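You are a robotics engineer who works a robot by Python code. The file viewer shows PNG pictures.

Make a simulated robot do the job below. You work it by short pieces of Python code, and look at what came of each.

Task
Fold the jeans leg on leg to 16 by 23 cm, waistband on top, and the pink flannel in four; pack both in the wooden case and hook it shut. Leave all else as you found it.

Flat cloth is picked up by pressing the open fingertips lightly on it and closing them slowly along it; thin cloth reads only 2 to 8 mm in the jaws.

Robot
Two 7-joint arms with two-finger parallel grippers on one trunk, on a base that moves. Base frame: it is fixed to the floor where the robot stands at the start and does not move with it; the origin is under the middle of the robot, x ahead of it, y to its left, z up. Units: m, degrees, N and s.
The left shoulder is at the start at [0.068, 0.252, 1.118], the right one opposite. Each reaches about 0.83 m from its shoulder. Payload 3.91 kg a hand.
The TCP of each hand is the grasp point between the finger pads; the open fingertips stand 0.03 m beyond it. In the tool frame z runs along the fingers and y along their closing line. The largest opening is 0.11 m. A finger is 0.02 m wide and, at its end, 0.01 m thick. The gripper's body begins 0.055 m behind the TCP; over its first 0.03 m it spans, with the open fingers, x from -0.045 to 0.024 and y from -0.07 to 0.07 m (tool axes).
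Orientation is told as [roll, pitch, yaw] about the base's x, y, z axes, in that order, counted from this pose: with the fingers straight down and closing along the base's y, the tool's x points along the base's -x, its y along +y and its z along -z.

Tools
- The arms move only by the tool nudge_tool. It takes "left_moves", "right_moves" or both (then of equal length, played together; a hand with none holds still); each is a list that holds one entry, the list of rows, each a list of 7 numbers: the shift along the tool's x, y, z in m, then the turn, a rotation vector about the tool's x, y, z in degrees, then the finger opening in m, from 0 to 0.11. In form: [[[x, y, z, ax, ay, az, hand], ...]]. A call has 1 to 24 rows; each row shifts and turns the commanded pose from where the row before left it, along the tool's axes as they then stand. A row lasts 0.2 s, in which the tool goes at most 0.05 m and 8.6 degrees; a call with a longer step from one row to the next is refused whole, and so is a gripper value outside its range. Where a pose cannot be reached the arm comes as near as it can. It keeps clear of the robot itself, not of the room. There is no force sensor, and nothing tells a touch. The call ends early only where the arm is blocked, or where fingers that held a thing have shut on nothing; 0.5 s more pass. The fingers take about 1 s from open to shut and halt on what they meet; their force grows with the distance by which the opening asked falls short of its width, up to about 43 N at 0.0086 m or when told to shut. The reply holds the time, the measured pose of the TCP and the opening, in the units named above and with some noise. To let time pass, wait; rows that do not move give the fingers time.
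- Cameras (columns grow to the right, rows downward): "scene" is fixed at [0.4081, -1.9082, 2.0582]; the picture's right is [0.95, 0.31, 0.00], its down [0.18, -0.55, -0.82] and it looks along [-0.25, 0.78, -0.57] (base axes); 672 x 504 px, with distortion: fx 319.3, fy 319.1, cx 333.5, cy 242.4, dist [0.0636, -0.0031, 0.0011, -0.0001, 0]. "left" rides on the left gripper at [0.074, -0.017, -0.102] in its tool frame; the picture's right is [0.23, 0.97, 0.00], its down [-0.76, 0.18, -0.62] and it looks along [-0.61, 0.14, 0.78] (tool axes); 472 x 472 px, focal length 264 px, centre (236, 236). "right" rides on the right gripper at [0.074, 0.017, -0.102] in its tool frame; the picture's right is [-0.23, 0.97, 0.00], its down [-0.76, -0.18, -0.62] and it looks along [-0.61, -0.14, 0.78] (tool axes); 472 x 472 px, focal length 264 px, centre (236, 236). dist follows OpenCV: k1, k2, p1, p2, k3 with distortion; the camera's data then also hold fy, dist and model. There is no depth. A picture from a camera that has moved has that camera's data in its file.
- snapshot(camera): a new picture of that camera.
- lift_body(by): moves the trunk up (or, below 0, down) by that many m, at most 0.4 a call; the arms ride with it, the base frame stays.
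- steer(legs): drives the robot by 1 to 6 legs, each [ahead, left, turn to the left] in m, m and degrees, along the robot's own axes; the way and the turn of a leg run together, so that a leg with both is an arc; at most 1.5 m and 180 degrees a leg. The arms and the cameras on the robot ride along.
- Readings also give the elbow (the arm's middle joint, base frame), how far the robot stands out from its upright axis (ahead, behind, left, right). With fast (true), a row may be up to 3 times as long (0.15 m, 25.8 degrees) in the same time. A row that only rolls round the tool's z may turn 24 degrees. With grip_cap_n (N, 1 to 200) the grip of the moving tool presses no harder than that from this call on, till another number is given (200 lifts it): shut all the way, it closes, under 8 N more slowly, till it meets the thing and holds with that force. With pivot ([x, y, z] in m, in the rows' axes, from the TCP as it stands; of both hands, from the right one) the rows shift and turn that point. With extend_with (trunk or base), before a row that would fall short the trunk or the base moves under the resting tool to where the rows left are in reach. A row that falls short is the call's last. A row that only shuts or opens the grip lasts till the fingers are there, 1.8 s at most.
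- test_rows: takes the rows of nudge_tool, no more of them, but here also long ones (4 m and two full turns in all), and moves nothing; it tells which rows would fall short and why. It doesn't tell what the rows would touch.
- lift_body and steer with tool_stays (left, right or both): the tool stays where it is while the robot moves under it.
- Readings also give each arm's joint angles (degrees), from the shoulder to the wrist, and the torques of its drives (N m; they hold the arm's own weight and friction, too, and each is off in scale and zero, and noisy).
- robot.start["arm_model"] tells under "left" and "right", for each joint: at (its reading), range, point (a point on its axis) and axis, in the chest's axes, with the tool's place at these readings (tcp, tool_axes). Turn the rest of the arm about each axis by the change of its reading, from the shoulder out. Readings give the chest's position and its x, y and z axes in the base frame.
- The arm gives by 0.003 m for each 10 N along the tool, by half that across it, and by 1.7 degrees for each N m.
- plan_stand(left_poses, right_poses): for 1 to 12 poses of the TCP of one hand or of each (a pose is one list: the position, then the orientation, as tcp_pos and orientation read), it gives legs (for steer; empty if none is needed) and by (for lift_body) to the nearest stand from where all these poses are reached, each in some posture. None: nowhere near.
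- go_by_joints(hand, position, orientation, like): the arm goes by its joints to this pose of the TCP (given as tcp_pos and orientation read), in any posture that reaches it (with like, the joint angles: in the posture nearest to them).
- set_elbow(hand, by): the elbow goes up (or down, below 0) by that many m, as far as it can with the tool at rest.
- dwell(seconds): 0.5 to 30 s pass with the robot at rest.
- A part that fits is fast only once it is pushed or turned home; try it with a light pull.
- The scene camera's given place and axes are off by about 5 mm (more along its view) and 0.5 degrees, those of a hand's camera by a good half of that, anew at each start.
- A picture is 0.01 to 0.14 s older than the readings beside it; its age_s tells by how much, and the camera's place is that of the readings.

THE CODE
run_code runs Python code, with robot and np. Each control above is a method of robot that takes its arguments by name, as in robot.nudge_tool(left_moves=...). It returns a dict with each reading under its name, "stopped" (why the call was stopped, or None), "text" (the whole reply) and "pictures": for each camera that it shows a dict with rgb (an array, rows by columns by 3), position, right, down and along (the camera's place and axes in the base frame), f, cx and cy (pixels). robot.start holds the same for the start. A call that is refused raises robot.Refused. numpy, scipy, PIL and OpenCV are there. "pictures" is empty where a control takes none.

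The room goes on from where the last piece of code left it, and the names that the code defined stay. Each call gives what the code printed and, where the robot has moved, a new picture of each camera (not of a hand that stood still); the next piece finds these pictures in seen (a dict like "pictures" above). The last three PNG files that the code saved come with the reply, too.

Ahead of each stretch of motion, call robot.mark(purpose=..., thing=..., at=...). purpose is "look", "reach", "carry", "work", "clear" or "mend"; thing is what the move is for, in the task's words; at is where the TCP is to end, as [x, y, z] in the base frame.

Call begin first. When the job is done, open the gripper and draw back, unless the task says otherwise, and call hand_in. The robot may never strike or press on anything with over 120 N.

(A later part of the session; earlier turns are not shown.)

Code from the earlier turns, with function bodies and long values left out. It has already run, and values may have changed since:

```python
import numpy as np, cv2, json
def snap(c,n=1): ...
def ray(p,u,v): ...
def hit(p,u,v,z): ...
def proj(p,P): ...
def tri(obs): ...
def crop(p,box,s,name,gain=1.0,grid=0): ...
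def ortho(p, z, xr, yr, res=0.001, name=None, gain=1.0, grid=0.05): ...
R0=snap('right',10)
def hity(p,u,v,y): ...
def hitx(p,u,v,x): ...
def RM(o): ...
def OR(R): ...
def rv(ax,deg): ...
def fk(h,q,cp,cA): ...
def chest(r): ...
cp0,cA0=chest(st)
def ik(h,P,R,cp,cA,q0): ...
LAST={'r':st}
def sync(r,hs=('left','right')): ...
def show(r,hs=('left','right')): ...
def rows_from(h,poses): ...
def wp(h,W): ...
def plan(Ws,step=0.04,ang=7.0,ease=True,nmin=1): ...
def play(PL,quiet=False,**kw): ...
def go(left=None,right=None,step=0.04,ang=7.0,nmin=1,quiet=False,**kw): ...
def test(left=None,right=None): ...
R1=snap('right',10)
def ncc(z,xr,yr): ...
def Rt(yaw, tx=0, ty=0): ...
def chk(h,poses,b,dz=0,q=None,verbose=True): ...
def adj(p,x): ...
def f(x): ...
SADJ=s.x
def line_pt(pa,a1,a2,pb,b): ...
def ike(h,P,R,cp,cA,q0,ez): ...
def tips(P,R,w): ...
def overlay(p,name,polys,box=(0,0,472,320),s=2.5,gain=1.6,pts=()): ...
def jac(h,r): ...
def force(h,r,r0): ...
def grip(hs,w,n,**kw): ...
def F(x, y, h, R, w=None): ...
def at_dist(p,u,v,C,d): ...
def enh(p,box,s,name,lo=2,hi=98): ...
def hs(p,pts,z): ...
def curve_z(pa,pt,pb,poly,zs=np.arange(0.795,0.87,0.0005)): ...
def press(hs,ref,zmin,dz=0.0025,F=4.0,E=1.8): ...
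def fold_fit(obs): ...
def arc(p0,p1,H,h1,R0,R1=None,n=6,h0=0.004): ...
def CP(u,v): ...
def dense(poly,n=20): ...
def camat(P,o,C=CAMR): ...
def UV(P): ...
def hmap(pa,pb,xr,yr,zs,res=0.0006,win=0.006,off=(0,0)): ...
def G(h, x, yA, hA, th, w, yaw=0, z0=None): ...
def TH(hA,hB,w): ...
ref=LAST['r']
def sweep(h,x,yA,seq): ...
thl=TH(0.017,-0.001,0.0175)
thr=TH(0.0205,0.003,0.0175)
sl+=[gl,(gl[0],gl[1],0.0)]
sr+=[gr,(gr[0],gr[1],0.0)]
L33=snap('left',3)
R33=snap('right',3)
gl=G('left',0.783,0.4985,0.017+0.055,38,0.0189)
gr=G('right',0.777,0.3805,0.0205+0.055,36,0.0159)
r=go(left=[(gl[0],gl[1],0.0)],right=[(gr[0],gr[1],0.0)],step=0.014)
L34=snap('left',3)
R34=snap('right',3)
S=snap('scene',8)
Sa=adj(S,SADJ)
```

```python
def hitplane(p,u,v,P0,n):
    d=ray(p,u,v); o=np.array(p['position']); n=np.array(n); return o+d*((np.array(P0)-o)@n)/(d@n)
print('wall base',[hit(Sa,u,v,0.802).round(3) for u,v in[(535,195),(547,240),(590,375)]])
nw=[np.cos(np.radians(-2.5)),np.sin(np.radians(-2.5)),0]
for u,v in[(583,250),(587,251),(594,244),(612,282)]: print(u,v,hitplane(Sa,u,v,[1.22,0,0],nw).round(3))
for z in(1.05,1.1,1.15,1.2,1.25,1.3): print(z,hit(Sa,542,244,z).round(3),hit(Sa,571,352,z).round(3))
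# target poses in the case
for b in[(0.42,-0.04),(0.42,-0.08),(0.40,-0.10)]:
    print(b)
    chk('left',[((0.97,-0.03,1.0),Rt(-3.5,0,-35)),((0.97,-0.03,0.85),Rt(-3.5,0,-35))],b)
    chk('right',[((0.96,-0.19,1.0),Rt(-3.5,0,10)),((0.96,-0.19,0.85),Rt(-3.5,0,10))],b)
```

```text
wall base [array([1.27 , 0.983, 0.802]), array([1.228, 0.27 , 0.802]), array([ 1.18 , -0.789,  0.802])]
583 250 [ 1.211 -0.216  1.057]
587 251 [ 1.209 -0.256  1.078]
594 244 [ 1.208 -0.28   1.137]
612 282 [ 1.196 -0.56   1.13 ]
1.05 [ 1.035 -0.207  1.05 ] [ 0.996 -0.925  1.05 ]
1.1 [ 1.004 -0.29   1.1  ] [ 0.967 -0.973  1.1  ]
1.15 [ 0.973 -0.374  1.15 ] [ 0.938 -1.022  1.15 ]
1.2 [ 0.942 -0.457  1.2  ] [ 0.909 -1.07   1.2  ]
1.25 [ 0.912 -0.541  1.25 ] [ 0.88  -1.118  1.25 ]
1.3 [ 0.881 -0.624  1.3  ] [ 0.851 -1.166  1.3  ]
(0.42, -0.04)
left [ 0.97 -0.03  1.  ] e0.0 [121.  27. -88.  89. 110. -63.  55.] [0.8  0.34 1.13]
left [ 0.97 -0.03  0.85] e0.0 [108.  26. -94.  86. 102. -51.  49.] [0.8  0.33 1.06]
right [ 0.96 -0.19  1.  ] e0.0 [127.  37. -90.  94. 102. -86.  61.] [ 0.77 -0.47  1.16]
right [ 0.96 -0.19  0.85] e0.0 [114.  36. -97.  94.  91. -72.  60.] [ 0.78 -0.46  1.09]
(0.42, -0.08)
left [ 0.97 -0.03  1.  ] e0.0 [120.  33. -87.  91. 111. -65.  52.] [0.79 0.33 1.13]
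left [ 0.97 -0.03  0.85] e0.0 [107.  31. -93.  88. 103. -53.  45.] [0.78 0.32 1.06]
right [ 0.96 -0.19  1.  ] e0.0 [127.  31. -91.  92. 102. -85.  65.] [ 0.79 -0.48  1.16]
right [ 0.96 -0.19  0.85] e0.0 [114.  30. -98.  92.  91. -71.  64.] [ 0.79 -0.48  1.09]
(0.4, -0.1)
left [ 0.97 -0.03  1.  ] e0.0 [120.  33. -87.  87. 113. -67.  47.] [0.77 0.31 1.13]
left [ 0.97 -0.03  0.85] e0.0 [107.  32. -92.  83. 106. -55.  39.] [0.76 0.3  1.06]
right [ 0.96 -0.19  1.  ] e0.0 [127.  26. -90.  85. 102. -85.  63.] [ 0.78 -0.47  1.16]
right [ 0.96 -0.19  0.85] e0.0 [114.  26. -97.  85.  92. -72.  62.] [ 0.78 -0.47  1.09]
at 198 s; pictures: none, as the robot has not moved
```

```python
names=[k for k,v in globals().items() if isinstance(v,dict) and 'rgb' in v and k[0] in 'LR']
cands=[hit(Sa,542,244,z) for z in(1.08,1.15,1.22)]
for k in names:
    p=globals()[k]
    out=[]
    for P in cands:
        if (P-p['position'])@p['along']>0.02:
            uv=proj(p,P)[0]
            if -10<uv[0]<482 and -10<uv[1]<300: out.append(uv.round(0))
    if out: print(k,out)
crop(S,(530,225,625,305),12,'a.png',1.5,10)
for u,v in[(615,294),(636,335),(594,244),(613,283)]:
    print(u,v,[hitplane(Sa,u,v,[x0,0,0],nw).round(3) for x0 in(1.18,1.2,1.22,1.24)])
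```

```text
615 294 [array([ 1.15 , -0.689,  1.168]), array([ 1.171, -0.654,  1.141]), array([ 1.193, -0.619,  1.115]), array([ 1.215, -0.584,  1.089])]
636 335 [array([ 1.141, -0.894,  1.168]), array([ 1.162, -0.864,  1.142]), array([ 1.184, -0.835,  1.115]), array([ 1.205, -0.806,  1.089])]
594 244 [array([ 1.164, -0.369,  1.188]), array([ 1.186, -0.325,  1.163]), array([ 1.208, -0.28 ,  1.137]), array([ 1.23 , -0.236,  1.112])]
613 283 [array([ 1.152, -0.642,  1.183]), array([ 1.174, -0.605,  1.158]), array([ 1.195, -0.569,  1.132]), array([ 1.217, -0.532,  1.107])]
at 198 s; pictures: a.png
```

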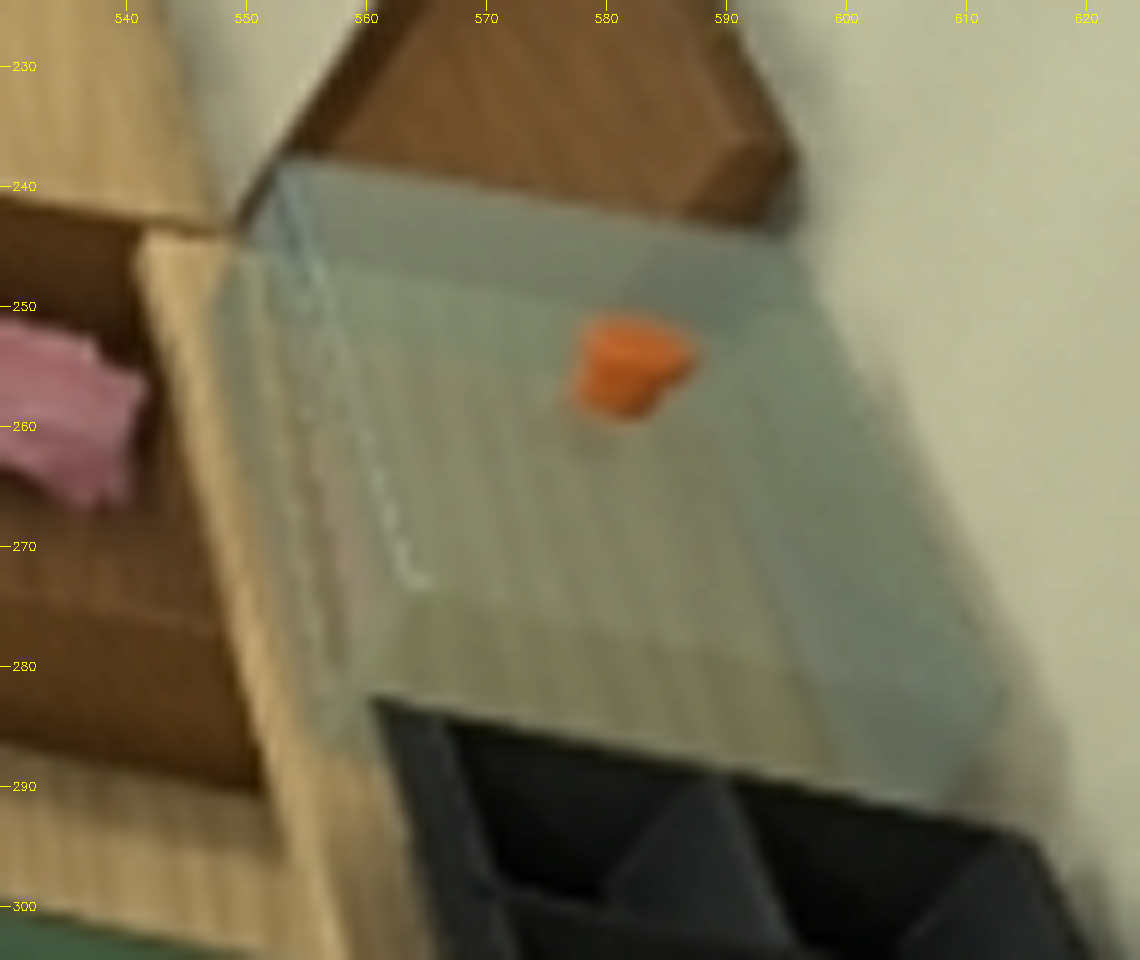

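```python
print(LAST['r']['stands out'])
WL,WR=0.0186,0.0153
def Gc(h,u,v,z,th,w,cmdw=None):
    p=CP(u,v); g=G(h,p[0],p[1],z,th,w,yaw=-3.5,z0=0); return (g[0],g[1],w if cmdw is None else cmdw)
print(CP(0.115,0.157))
TL=Gc('left',0.121,0.155,0.965,28,WL,0.0); TR=Gc('right',0.115,0.273,0.968,14,WR,0.0)
print(TL[0],TR[0])
B0=np.array([0.3089,0.1692,0]); B1=np.array([0.41,-0.04,0]); d=B1-B0
ml=(TL[0]-d,TL[1],0.0); mr=(TR[0]-d,TR[1],0.0); print(ml[0],mr[0])
ul=G('left',0.79,0.4985-0.03,0.965,33,WL,z0=0); ur=G('right',0.784,0.3805-0.03,0.968,25,WR,z0=0)
ul=(ul[0],ul[1],0.0); ur=(ur[0],ur[1],0.0)
test(left=[ul,ml],right=[ur,mr])
ql=chk('left',[(ul[0],ul[1]),(ml[0],ml[1])],B0[:2]); qr=chk('right',[(ur[0],ur[1]),(mr[0],mr[1])],B0[:2])
cp=np.array([B1[0]+0.0525,B1[1],1.1285])
p,T,pts=fk('right',qr,cp,cA0); print(np.round(pts,3))
```

```text
[0.52, 0.3, 0.63, 0.31]
[ 0.989893 -0.069701]
[ 0.99736411 -0.04581703  0.98712234] [ 0.98192078 -0.20012204  0.99525817]
[0.89626411 0.16338297 0.98712234] [0.88082078 0.00907796 0.99525817]
every row is in reach
left [0.79 0.49 0.99] e0.0 [114.  72. -80. 103. 118. -79.  30.] [0.51 0.73 1.11]
left [0.9  0.16 0.99] e0.0 [120.  17. -87.  73. 108. -72.  50.] [0.71 0.49 1.13]
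right [0.78 0.33 0.99] e0.0 [122.  -1. -87.  81.  97. -69.  81.] [ 0.71 -0.05  1.14]
right [0.88 0.01 1.  ] e0.0 [124.  36. -88.  87. 102. -84.  55.] [ 0.66 -0.26  1.15]
[[ 0.48  -0.222  1.119]
 [ 0.48  -0.292  1.119]
 [ 0.56  -0.351  1.127]
 [ 0.764 -0.465  1.148]
 [ 0.849 -0.408  1.16 ]
 [ 0.979 -0.246  1.18 ]
 [ 0.98  -0.233  1.126]]
at 198 s; pictures: scene
```

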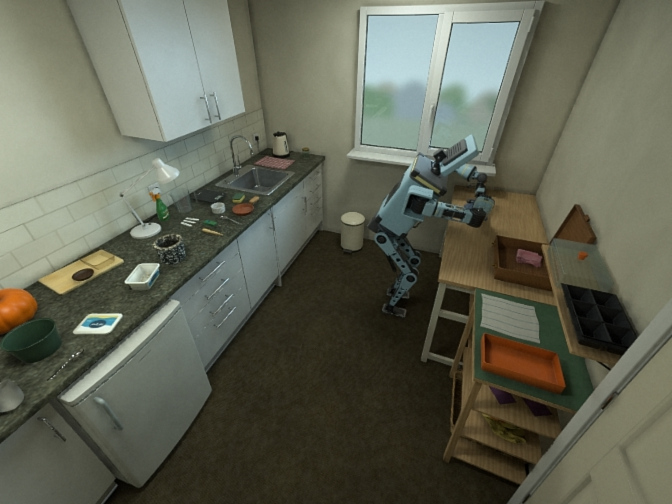

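```python
S=snap('scene',16); Sa=adj(S,SADJ)
crop(S,(540,195,610,255),16,'a.png',1.6,5)
crop(S,(300,0,672,300),3.3,'b.png',1.5,20)
crop(S,(540,330,660,440),9,'c.png',1.5,10)
```

```text
at 198 s; pictures: a.png, b.png, c.png
```

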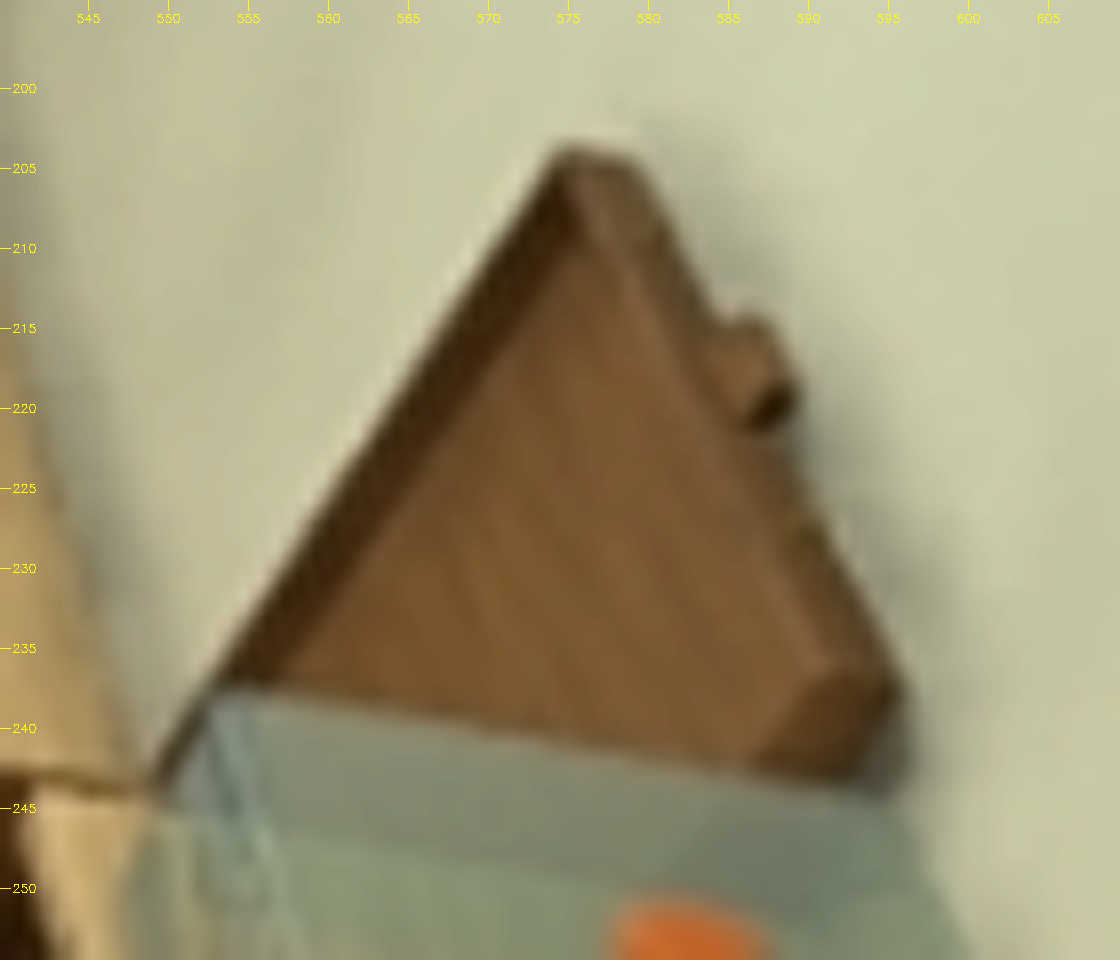

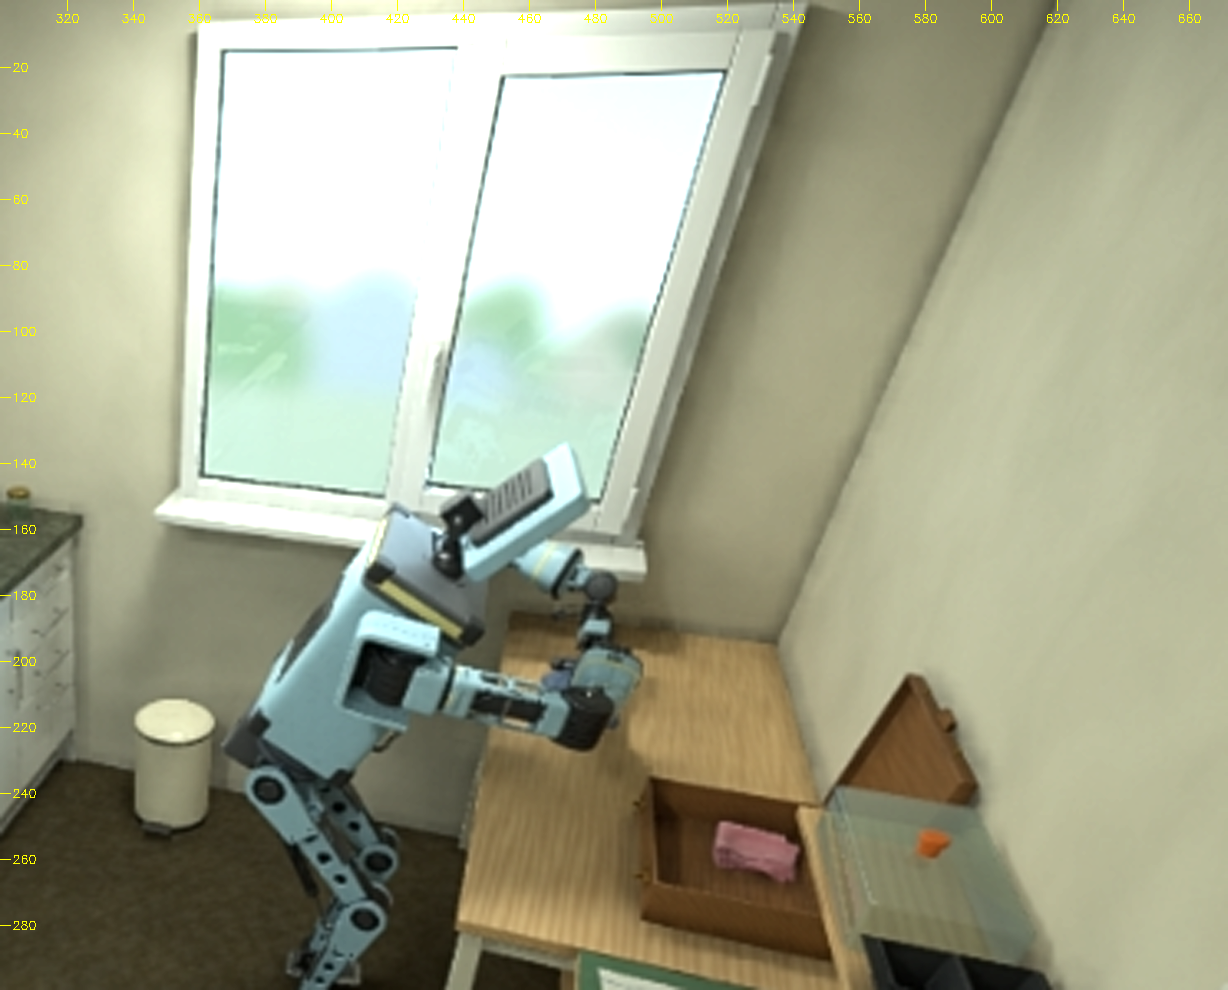

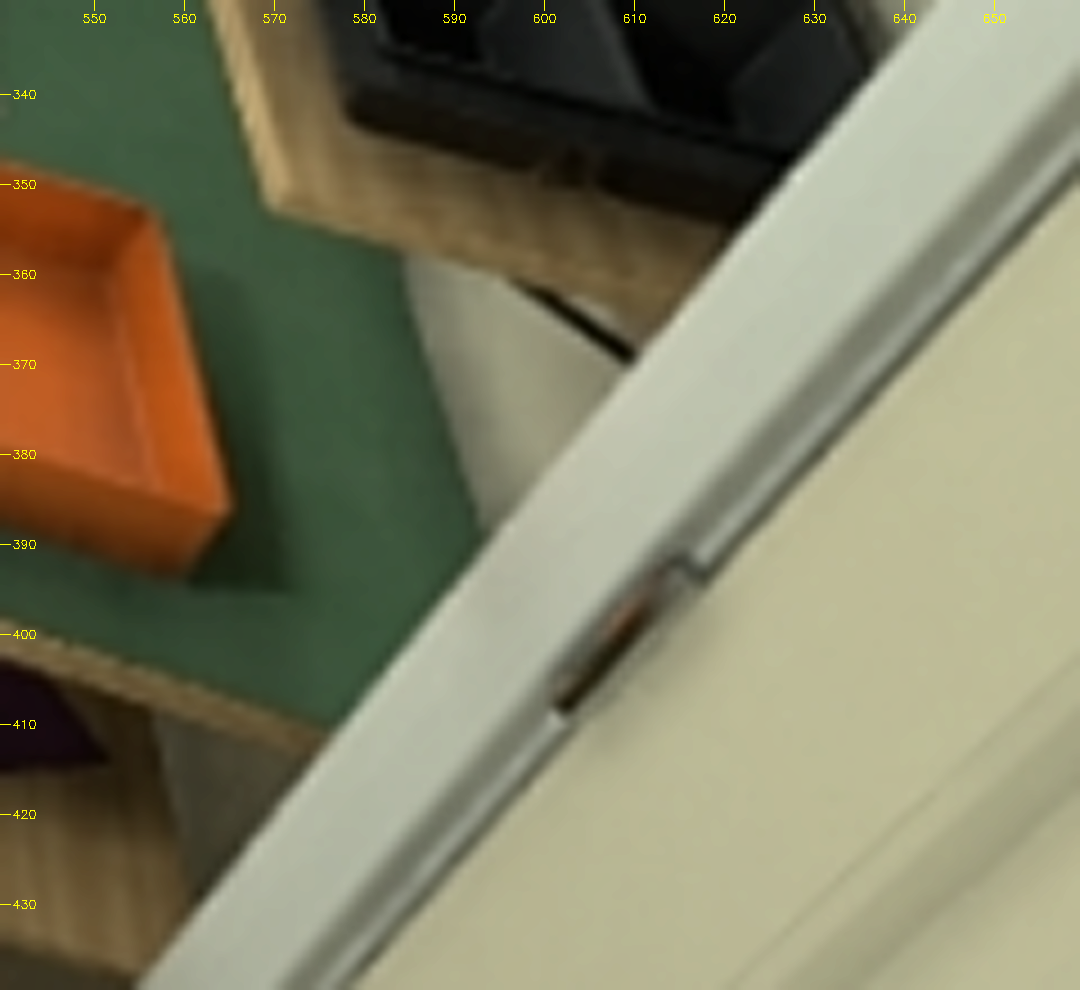

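```python
eu=np.array([0.998,-0.061,0]); ev=np.array([-0.061,-0.998,0]); O=np.array([0.8847,0.094,0])
def onv(u,v,vv):
    P=hitplane(Sa,u,v,O+ev*vv,ev); return np.r_[P.round(3),round((P-O)@eu,3)]
print('case rim back-left',onv(548.8,242.5,0),'front-left',onv(496.3,234.8,0),'front-right',onv(497.5,267.2,0.353),onv(493.7,277.5,0.353))
print('lid L rim top',onv(574.4,203.5,0),'outer',onv(579.2,204.4,0))
print('lid R rim top',onv(591.2,236.3,0.353),'outer',onv(596,237.3,0.353))
for vv in(0.2,0.21): print('tab R',vv,onv(585.6,221,vv),onv(587.6,221.6,vv),onv(587.6,218.3,vv),onv(589.5,218.8,vv))
for vv in(0.153,0.143): print('tab L',vv,onv(585.3,214,vv),onv(587.2,214.4,vv))
print('floor/wall',[hit(Sa,u,v,0).round(3) for u,v in[(324,230.5),(338,233),(372,240.5),(438,252.5)]])
print('table back',[hit(Sa,u,v,0.802).round(3) for u,v in[(534.7,195),(539,213),(543,229),(546.5,240)]])
print('table left end',[hit(Sa,u,v,0.802).round(3) for u,v in[(454.3,185.5),(500,191.5)]])
print('table front',[hit(Sa,u,v,0.802).round(3) for u,v in[(452,200),(445,243),(438.5,280)]])
for y in(0.95,0.98,1.01): print([hity(Sa,u,v,y).round(3) for u,v in[(536,191),(560,141),(590,68),(616,8)]])
```

```text
case rim back-left [1.17  0.077 0.898 0.285] front-left [ 0.884  0.094  0.887 -0.001] front-right [ 0.861 -0.258  0.886 -0.002] [ 0.862 -0.258  0.808 -0.001]
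lid L rim top [1.198 0.075 1.174 0.314] outer [1.221 0.073 1.173 0.337]
lid R rim top [ 1.183 -0.278  1.175  0.32 ] outer [ 1.201 -0.279  1.174  0.339]
tab R 0.2 [ 1.199 -0.126  1.176  0.327] [ 1.208 -0.126  1.174  0.336] [ 1.201 -0.126  1.192  0.329] [ 1.209 -0.126  1.191  0.338]
tab R 0.21 [ 1.195 -0.135  1.18   0.324] [ 1.204 -0.136  1.179  0.332] [ 1.197 -0.135  1.197  0.325] [ 1.205 -0.136  1.196  0.334]
tab L 0.153 [ 1.203 -0.079  1.192  0.329] [ 1.212 -0.079  1.191  0.337]
tab L 0.143 [ 1.208 -0.069  1.187  0.332] [ 1.216 -0.069  1.186  0.341]
floor/wall [array([-0.669,  1.093,  0.   ]), array([-0.495,  1.092,  0.   ]), array([-0.083,  1.06 ,  0.   ]), array([0.634, 1.051, 0.   ])]
table back [array([1.268, 0.982, 0.802]), array([1.246, 0.657, 0.802]), array([1.23 , 0.414, 0.802]), array([1.225, 0.269, 0.802])]
table left end [array([0.633, 0.993, 0.802]), array([1.005, 0.975, 0.802])]
table front [array([0.619, 0.694, 0.802]), array([0.586, 0.029, 0.802]), array([ 0.562, -0.372,  0.802])]
[array([1.256, 0.95 , 0.852]), array([1.274, 0.95 , 1.263]), array([1.264, 0.95 , 1.733]), array([1.261, 0.95 , 2.037])]
[array([1.265, 0.98 , 0.839]), array([1.283, 0.98 , 1.254]), array([1.273, 0.98 , 1.729]), array([1.27 , 0.98 , 2.037])]
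[array([1.273, 1.01 , 0.827]), array([1.292, 1.01 , 1.246]), array([1.282, 1.01 , 1.726]), array([1.279, 1.01 , 2.037])]
at 198 s; pictures: none, as the robot has not moved
```

```python
TL=Gc('left',0.121,0.144,0.962,26,WL,0.0); TR=Gc('right',0.115,0.262,0.965,12,WR,0.0)
B1=np.array([0.41,0.02,0]); d=B1-B0
ml=(TL[0]-d,TL[1],0.0); mr=(TR[0]-d,TR[1],0.0); print(ml[0],mr[0])
ul=G('left',0.795,0.4985-0.04,0.955,32,WL,z0=0); ur=G('right',0.789,0.3805-0.04,0.958,25,WR,z0=0)
ul=(ul[0],ul[1],0.0); ur=(ur[0],ur[1],0.0)
robot.mark(purpose='carry',thing='folded jeans',at=TL[0].round(3).tolist())
r=go(left=[ul,ml],right=[ur,mr],step=0.03,ang=4)
L35=snap('left',3); R35=snap('right',3); S=snap('scene',4)
crop(S,(420,160,620,310),6,'c.png',1.3)
```

```text
[0.89688715 0.1135768  0.98488697] [ 0.8815504  -0.03898559  0.9927539 ]
left [0.8968, 0.1127, 0.9852] [-26.3, -0.3, -3.6] w 0.018 err mm [-0.1 -0.9  0.3] q [119.5, 8.4, -86.1, 65.4, 105.3, -73.1, 51.8] elb [0.7101, 0.4381, 1.1329] tq [15.81, 0.86, 6.03, -0.63, -0.11, -0.1, 0.16]
right [0.8807, -0.0383, 0.9928] [12.4, -0.1, -3.2] w 0.0141 err mm [-0.9  0.7  0. ] q [123.7, 40.8, -88.9, 86.9, 102.0, -85.5, 49.4] elb [0.644, -0.279, 1.15] tq [19.07, 1.18, 8.16, -2.67, -0.61, -0.83, 0.07]
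t 201.7 stopped None base [0.3088, 0.1692, -0.0] chest [0.3583, 0.1689, 1.1319]
at 202 s; pictures: scene, right, left, c.png
```

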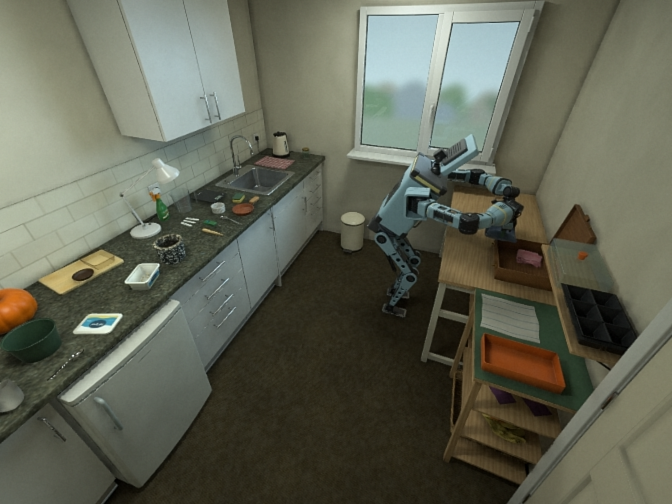

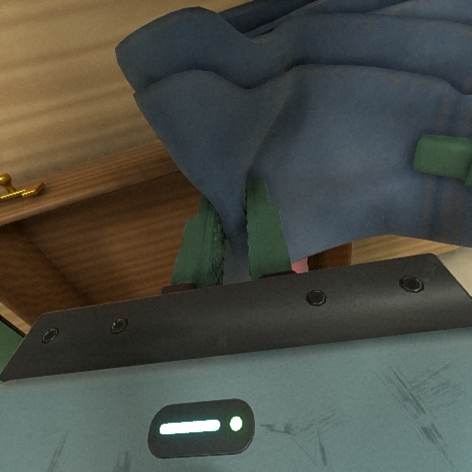

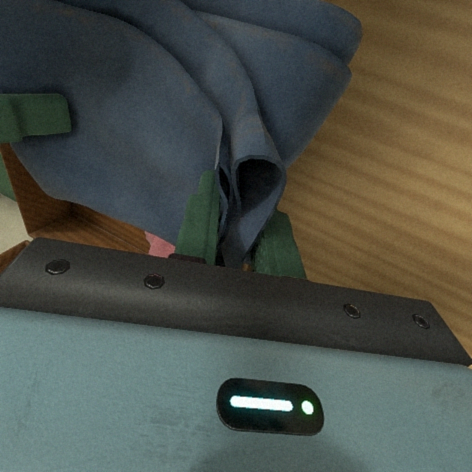

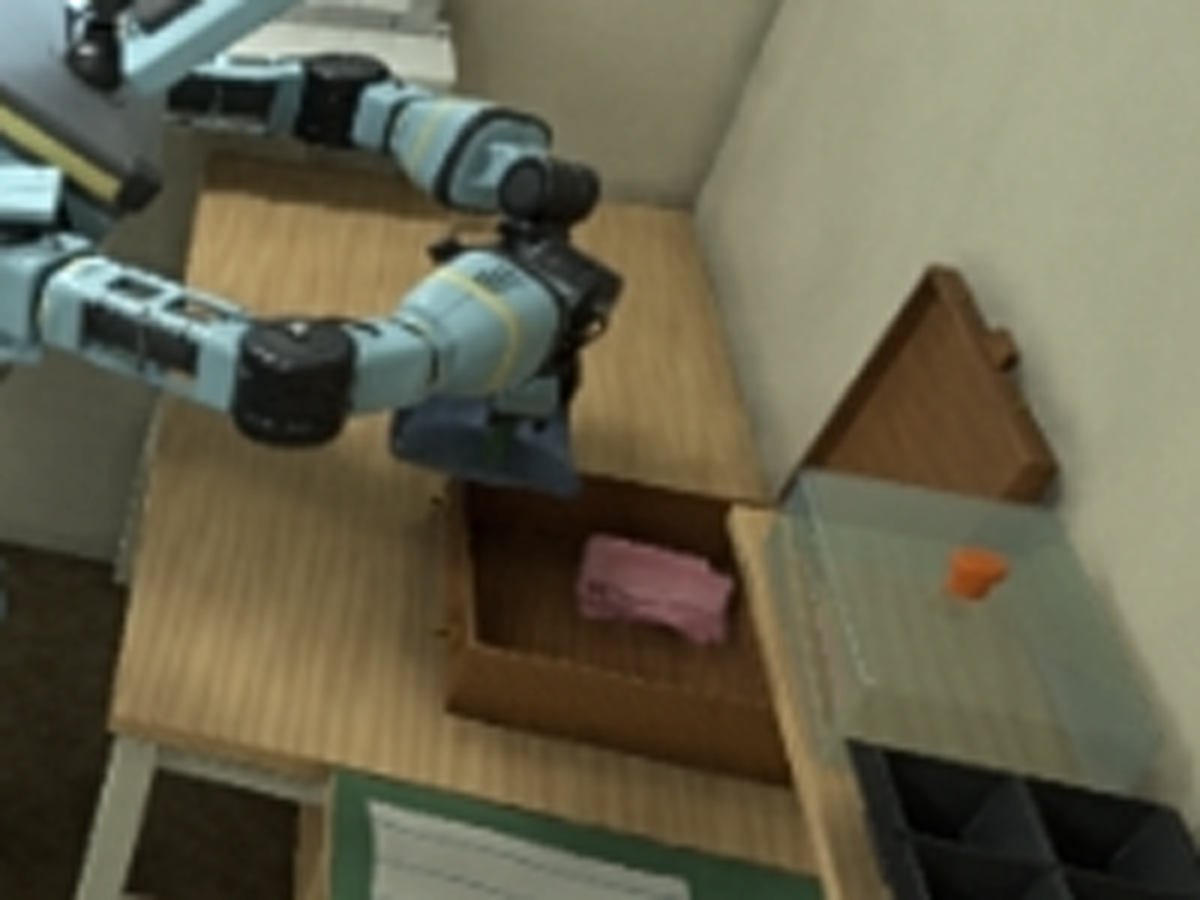

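```python
robot.mark(purpose='carry',thing='folded jeans',at=TL[0].round(3).tolist())
r=robot.steer(legs=[[0.10,-0.145,0]]); sync(r); show(r)
L36=snap('left',3); R36=snap('right',3); S=snap('scene',4)
crop(S,(420,160,620,310),6,'c.png',1.3)
crop(L36,(0,0,472,300),2.5,'a.png',1.8,20); crop(R36,(0,0,472,300),2.5,'b.png',1.8,20)
```

```text
left [0.9954, -0.035, 0.9864] [-26.3, -0.3, -3.7] w 0.018 err mm [0. 0. 0.] q [119.5, 8.4, -86.1, 65.6, 105.3, -73.1, 52.0] elb [0.8107, 0.291, 1.133] tq [15.84, 1.61, 5.92, 0.04, -0.12, 0.09, 0.24]
right [0.9797, -0.1859, 0.9937] [12.4, -0.2, -3.3] w 0.0141 err mm [0. 0. 0.] q [123.6, 40.8, -88.9, 86.9, 102.0, -85.5, 49.4] elb [0.743, -0.4272, 1.15] tq [19.74, 0.5, 7.73, -3.08, -0.64, -0.77, 0.11]
t 203.9 stopped None base [0.4073, 0.0223, -0.2] chest [0.4575, 0.022, 1.132]
at 204 s; pictures: scene, right, left, c.png, a.png, b.png
```

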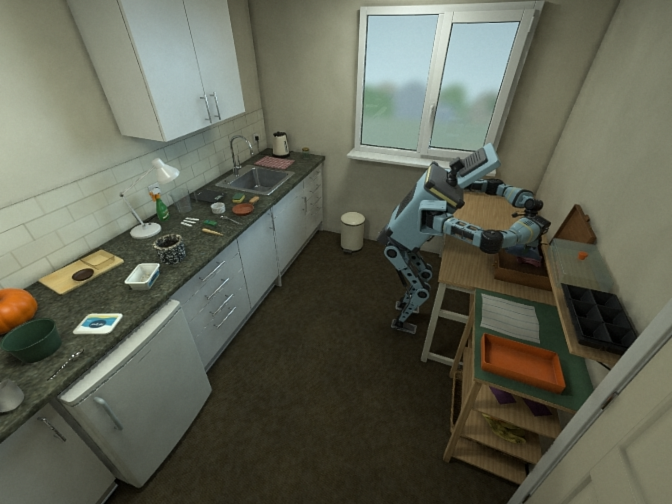

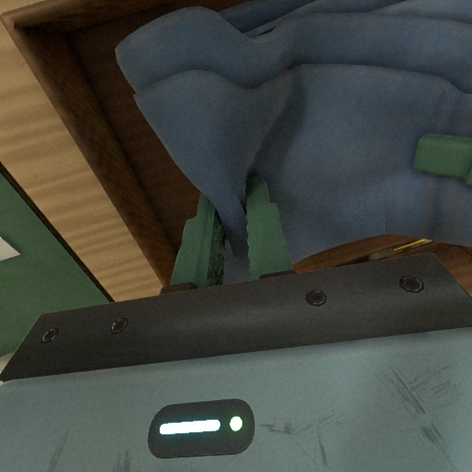

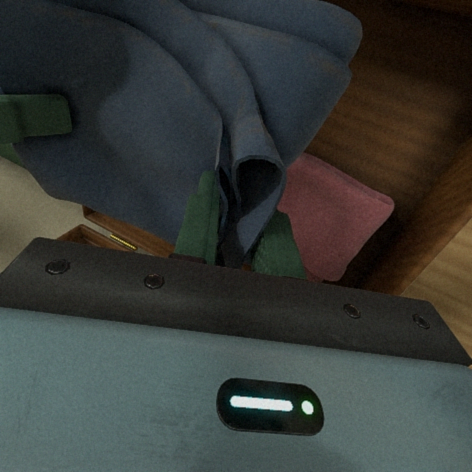

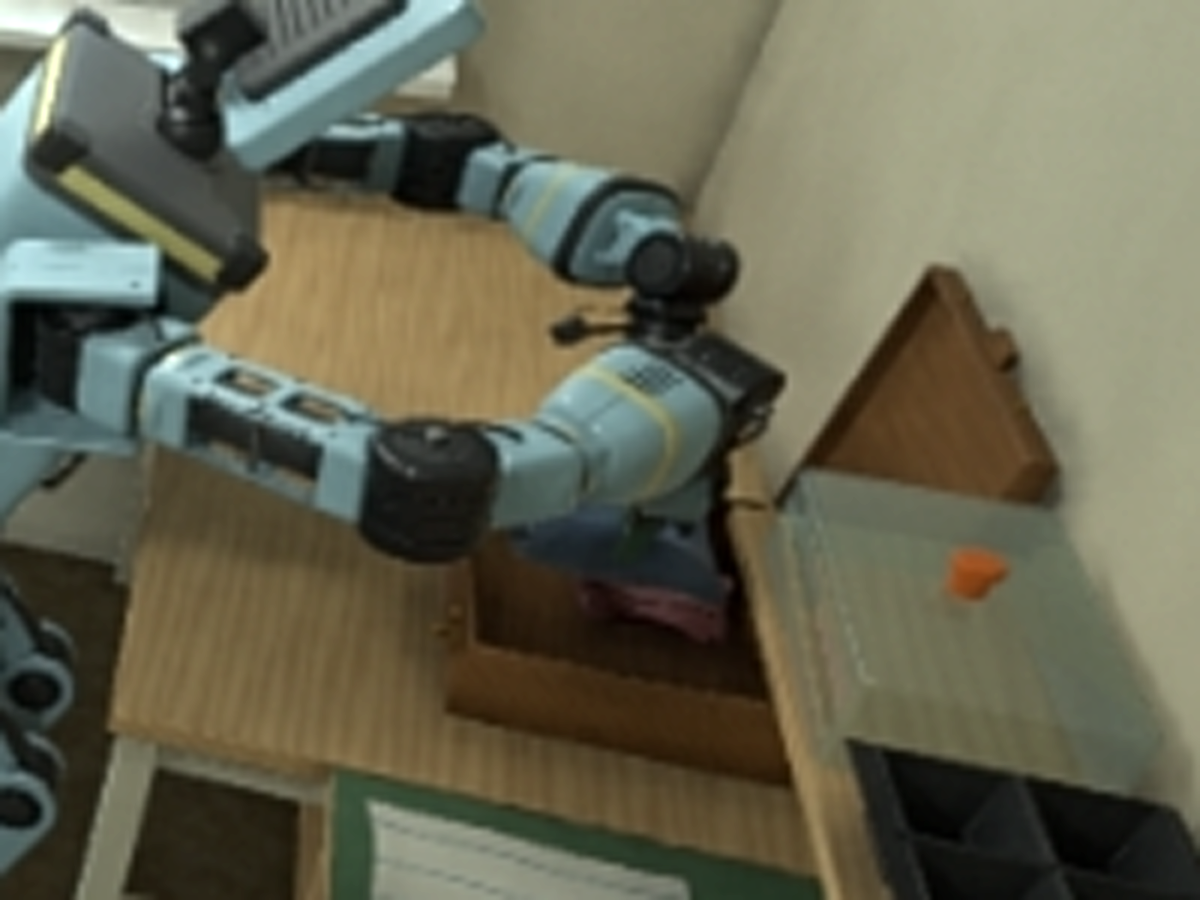

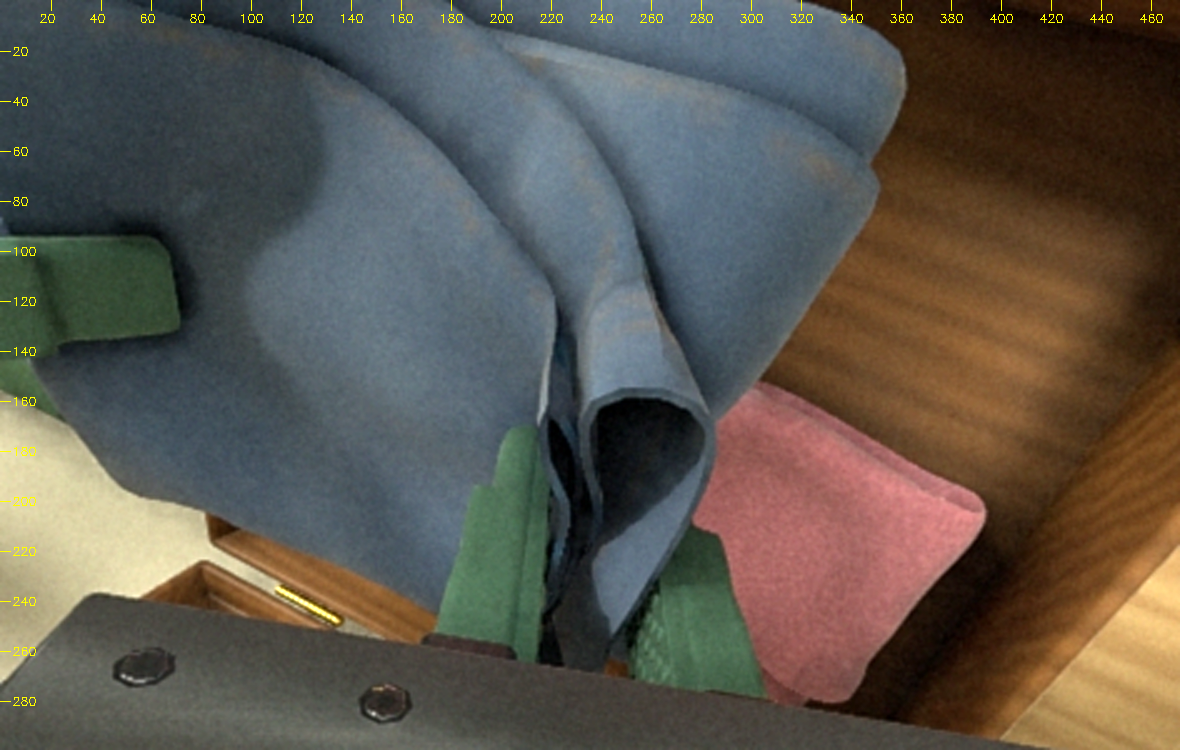

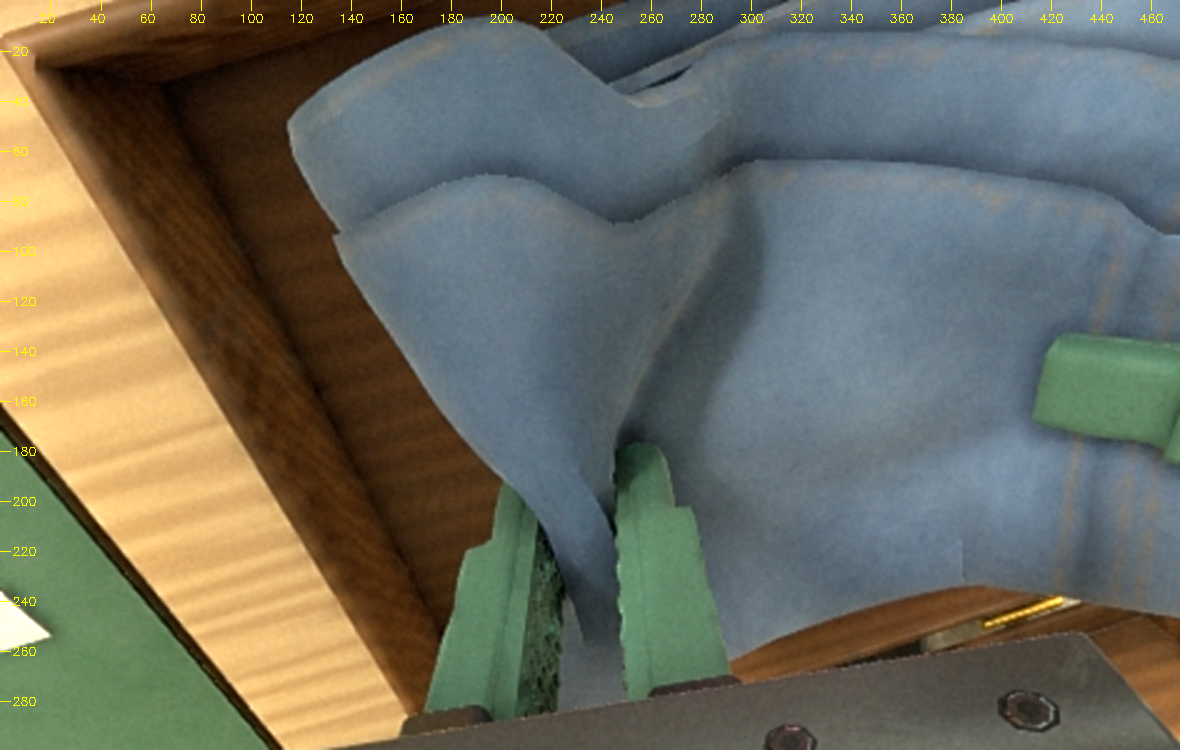

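```python
print('rim inner corner',UV(hit(R36,14,25,0.888)),'floor corner',UV(hit(R36,66,33,0.809)))
print('bundle near-right',[np.round(UV(hit(R36,116,50,z)),3) for z in(0.96,0.98)],[np.round(UV(hit(R36,190,7,z)),3) for z in(0.98,1.0)])
print('bundle near-left',[np.round(UV(hit(L36,355,18,z)),3) for z in(0.93,0.95,0.97)])
print('flannel',[np.round(UV(hit(L36,u,v,0.828)),3) for u,v in[(393,204),(300,151),(335,280)]])
a=[Gc('left',0.121,0.144,0.885,25,WL,0.0),Gc('left',0.116,0.144,0.858,25,WL,0.0),Gc('left',0.114,0.143,0.838,25,WL,0.0)]
b=[Gc('right',0.115,0.262,0.885,12,WR,0.0),Gc('right',0.111,0.262,0.856,12,WR,0.0),Gc('right',0.109,0.263,0.834,12,WR,0.0)]
test(left=a,right=b)
```

```text
rim inner corner [0.009 0.356] floor corner [0.011 0.352]
bundle near-right [array([0.033, 0.298]), array([0.034, 0.296])] [array([0.028, 0.267]), array([0.03 , 0.269])]
bundle near-left [array([0.031, 0.113]), array([0.033, 0.11 ]), array([0.035, 0.107])]
flannel [array([0.137, 0.033]), array([0.123, 0.129]), array([0.245, 0.037])]
every row is in reach
at 204 s; pictures: scene
```

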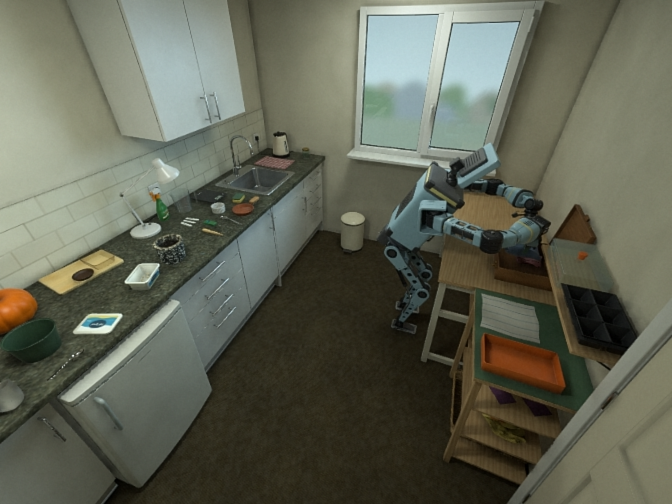

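```python
ref=LAST['r']
a=[Gc('left',0.116,0.147,0.885,25,WL,0.0),Gc('left',0.110,0.148,0.858,25,WL,0.0),Gc('left',0.109,0.148,0.836,25,WL,0.0)]
b=[Gc('right',0.111,0.266,0.885,12,WR,0.0),Gc('right',0.106,0.268,0.856,12,WR,0.0),Gc('right',0.105,0.268,0.834,12,WR,0.0)]
robot.mark(purpose='carry',thing='folded jeans',at=a[-1][0].round(3).tolist())
r=go(left=a,right=b,step=0.016)
for h in('left','right'): print(h,force(h,r,ref).round(1))
L37=snap('left',3); R37=snap('right',3); S=snap('scene',4)
crop(S,(420,160,620,310),6,'c.png',1.3)
crop(L37,(0,0,472,300),2.5,'a.png',1.8,20); crop(R37,(0,0,472,300),2.5,'b.png',1.8,20)
```

```text
left [0.9862, -0.0411, 0.8613] [-25.6, -0.1, -3.2] w 0.018 err mm [ 0.5 -1.8  2. ] q [108.8, 7.7, -91.2, 65.6, 98.6, -63.3, 50.9] elb [0.807, 0.2858, 1.0678] tq [14.06, 0.19, 4.77, 1.31, 0.0, -0.25, 0.18]
right [0.9723, -0.1945, 0.8625] [12.4, 0.2, -3.6] w 0.0144 err mm [-0.  -0.9  0.7] q [111.5, 42.2, -93.0, 88.2, 93.9, -73.2, 47.9] elb [0.738, -0.4339, 1.0912] tq [17.41, 0.63, 7.23, -1.79, -0.4, -0.47, 0.1]
t 206.4 stopped None base [0.4076, 0.0219, -0.2] chest [0.4582, 0.021, 1.1317]
left [3.1 0.9 2.2]
right [ 3.  -0.6  2. ]
at 207 s; pictures: scene, right, left, c.png, a.png, b.png
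```

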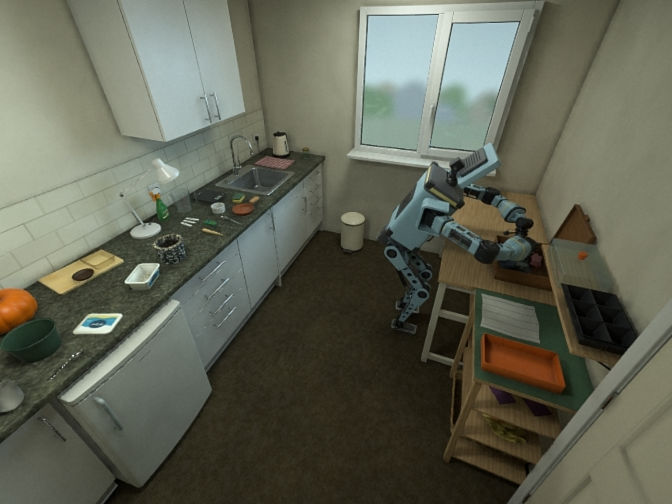

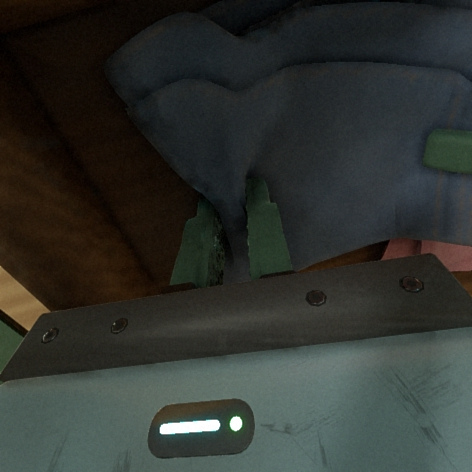

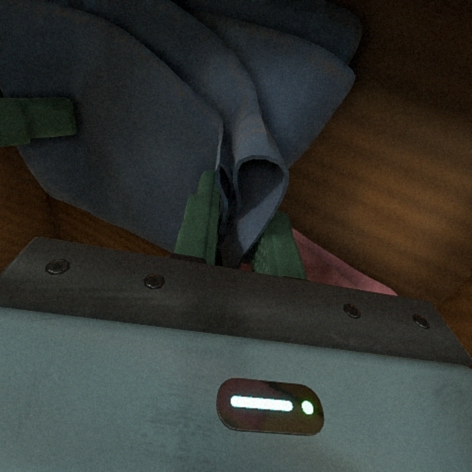

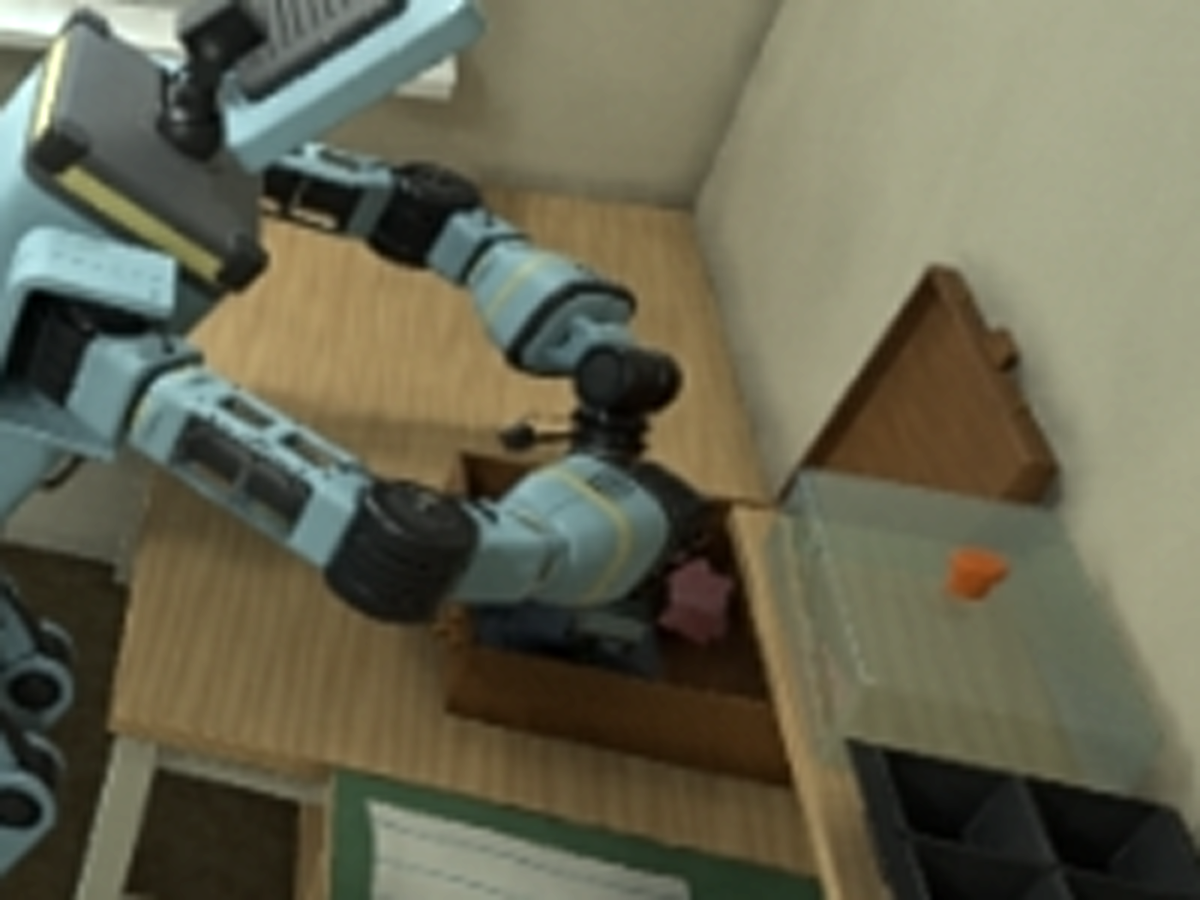

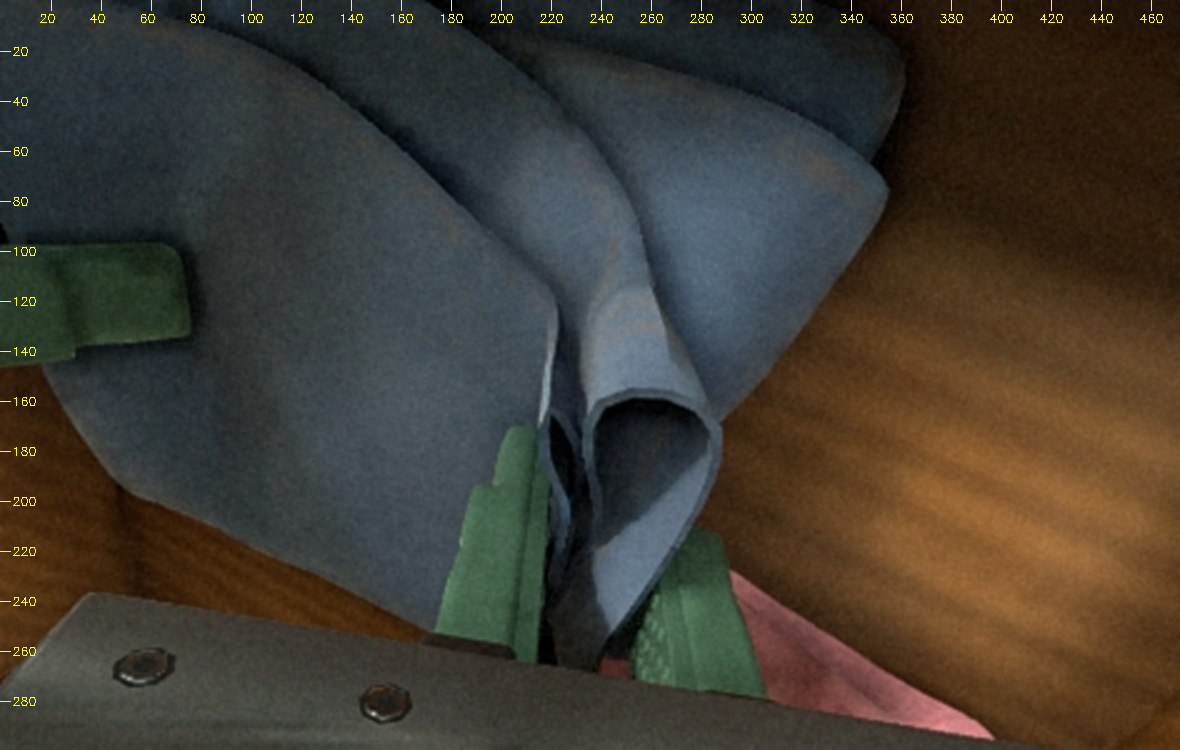

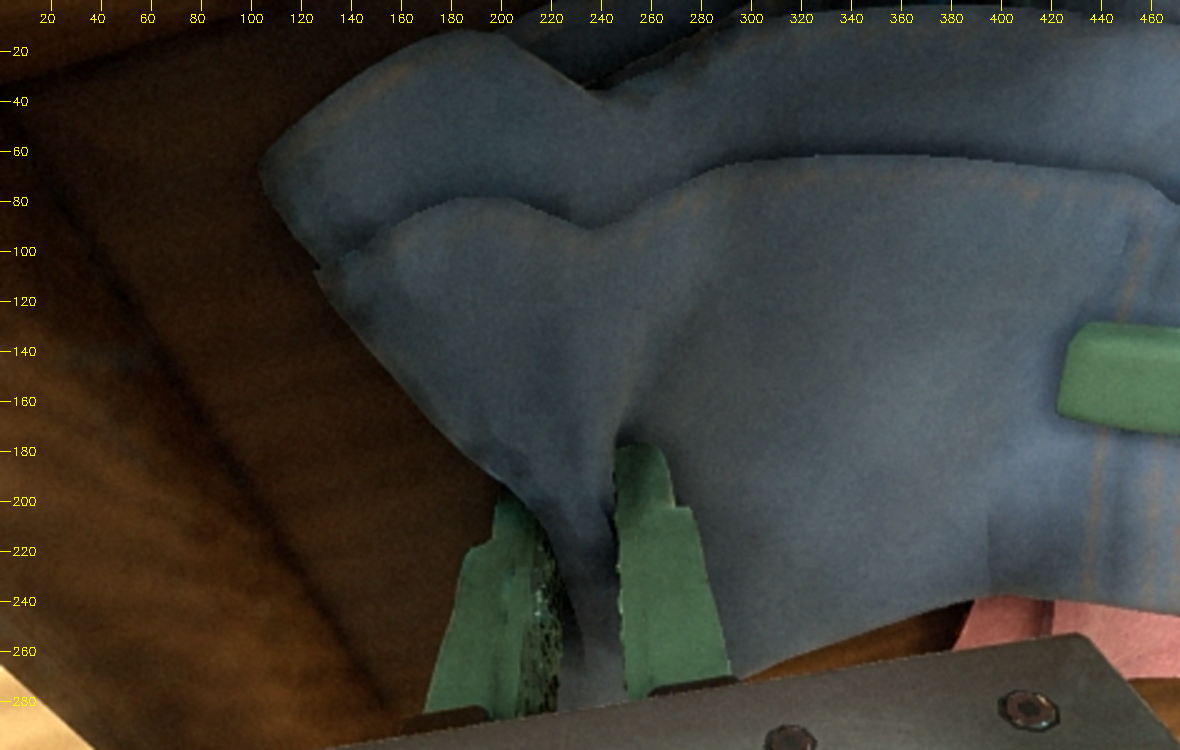

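```python
a=[Gc('left',0.109,0.148,0.8375,th,w) for th,w in[(25,0.024),(24,0.032),(22,0.041),(20,0.05),(18,0.058)]]
b=[Gc('right',0.105,0.268,0.8345,th,w) for th,w in[(12,0.020),(11,0.027),(9,0.034),(7.5,0.041),(6,0.047)]]
robot.mark(purpose='clear',thing='folded jeans',at=[0.985,-0.005,1.01])
r=play({'left':a,'right':b},quiet=True,grip_cap_n=200)
L38=r['pictures']['left']; R38=r['pictures']['right']
a=[Gc('left',0.109,0.140,0.89,14,0.064),Gc('left',0.109,0.125,0.985,5,0.07)]
b=[Gc('right',0.105,0.268,0.89,4,0.05),Gc('right',0.105,0.245,0.985,0,0.07)]
r=go(left=a,right=b,step=0.022)
L39=snap('left',4); R39=snap('right',4)
crop(L39,(0,0,472,300),2.5,'a.png',1.6,20); crop(R39,(0,0,472,300),2.5,'b.png',1.6,20); crop(R38,(0,0,472,300),2,'c.png',1.8,20)
```

```text
Traceback (most recent call last):
  File "code116", line 5, in <module>
    L38=r['pictures']['left']; R38=r['pictures']['right']
        ~~~~~~~~~~~~~^^^^^^^^
KeyError: 'left'
at 208 s; pictures: scene, right, left
```

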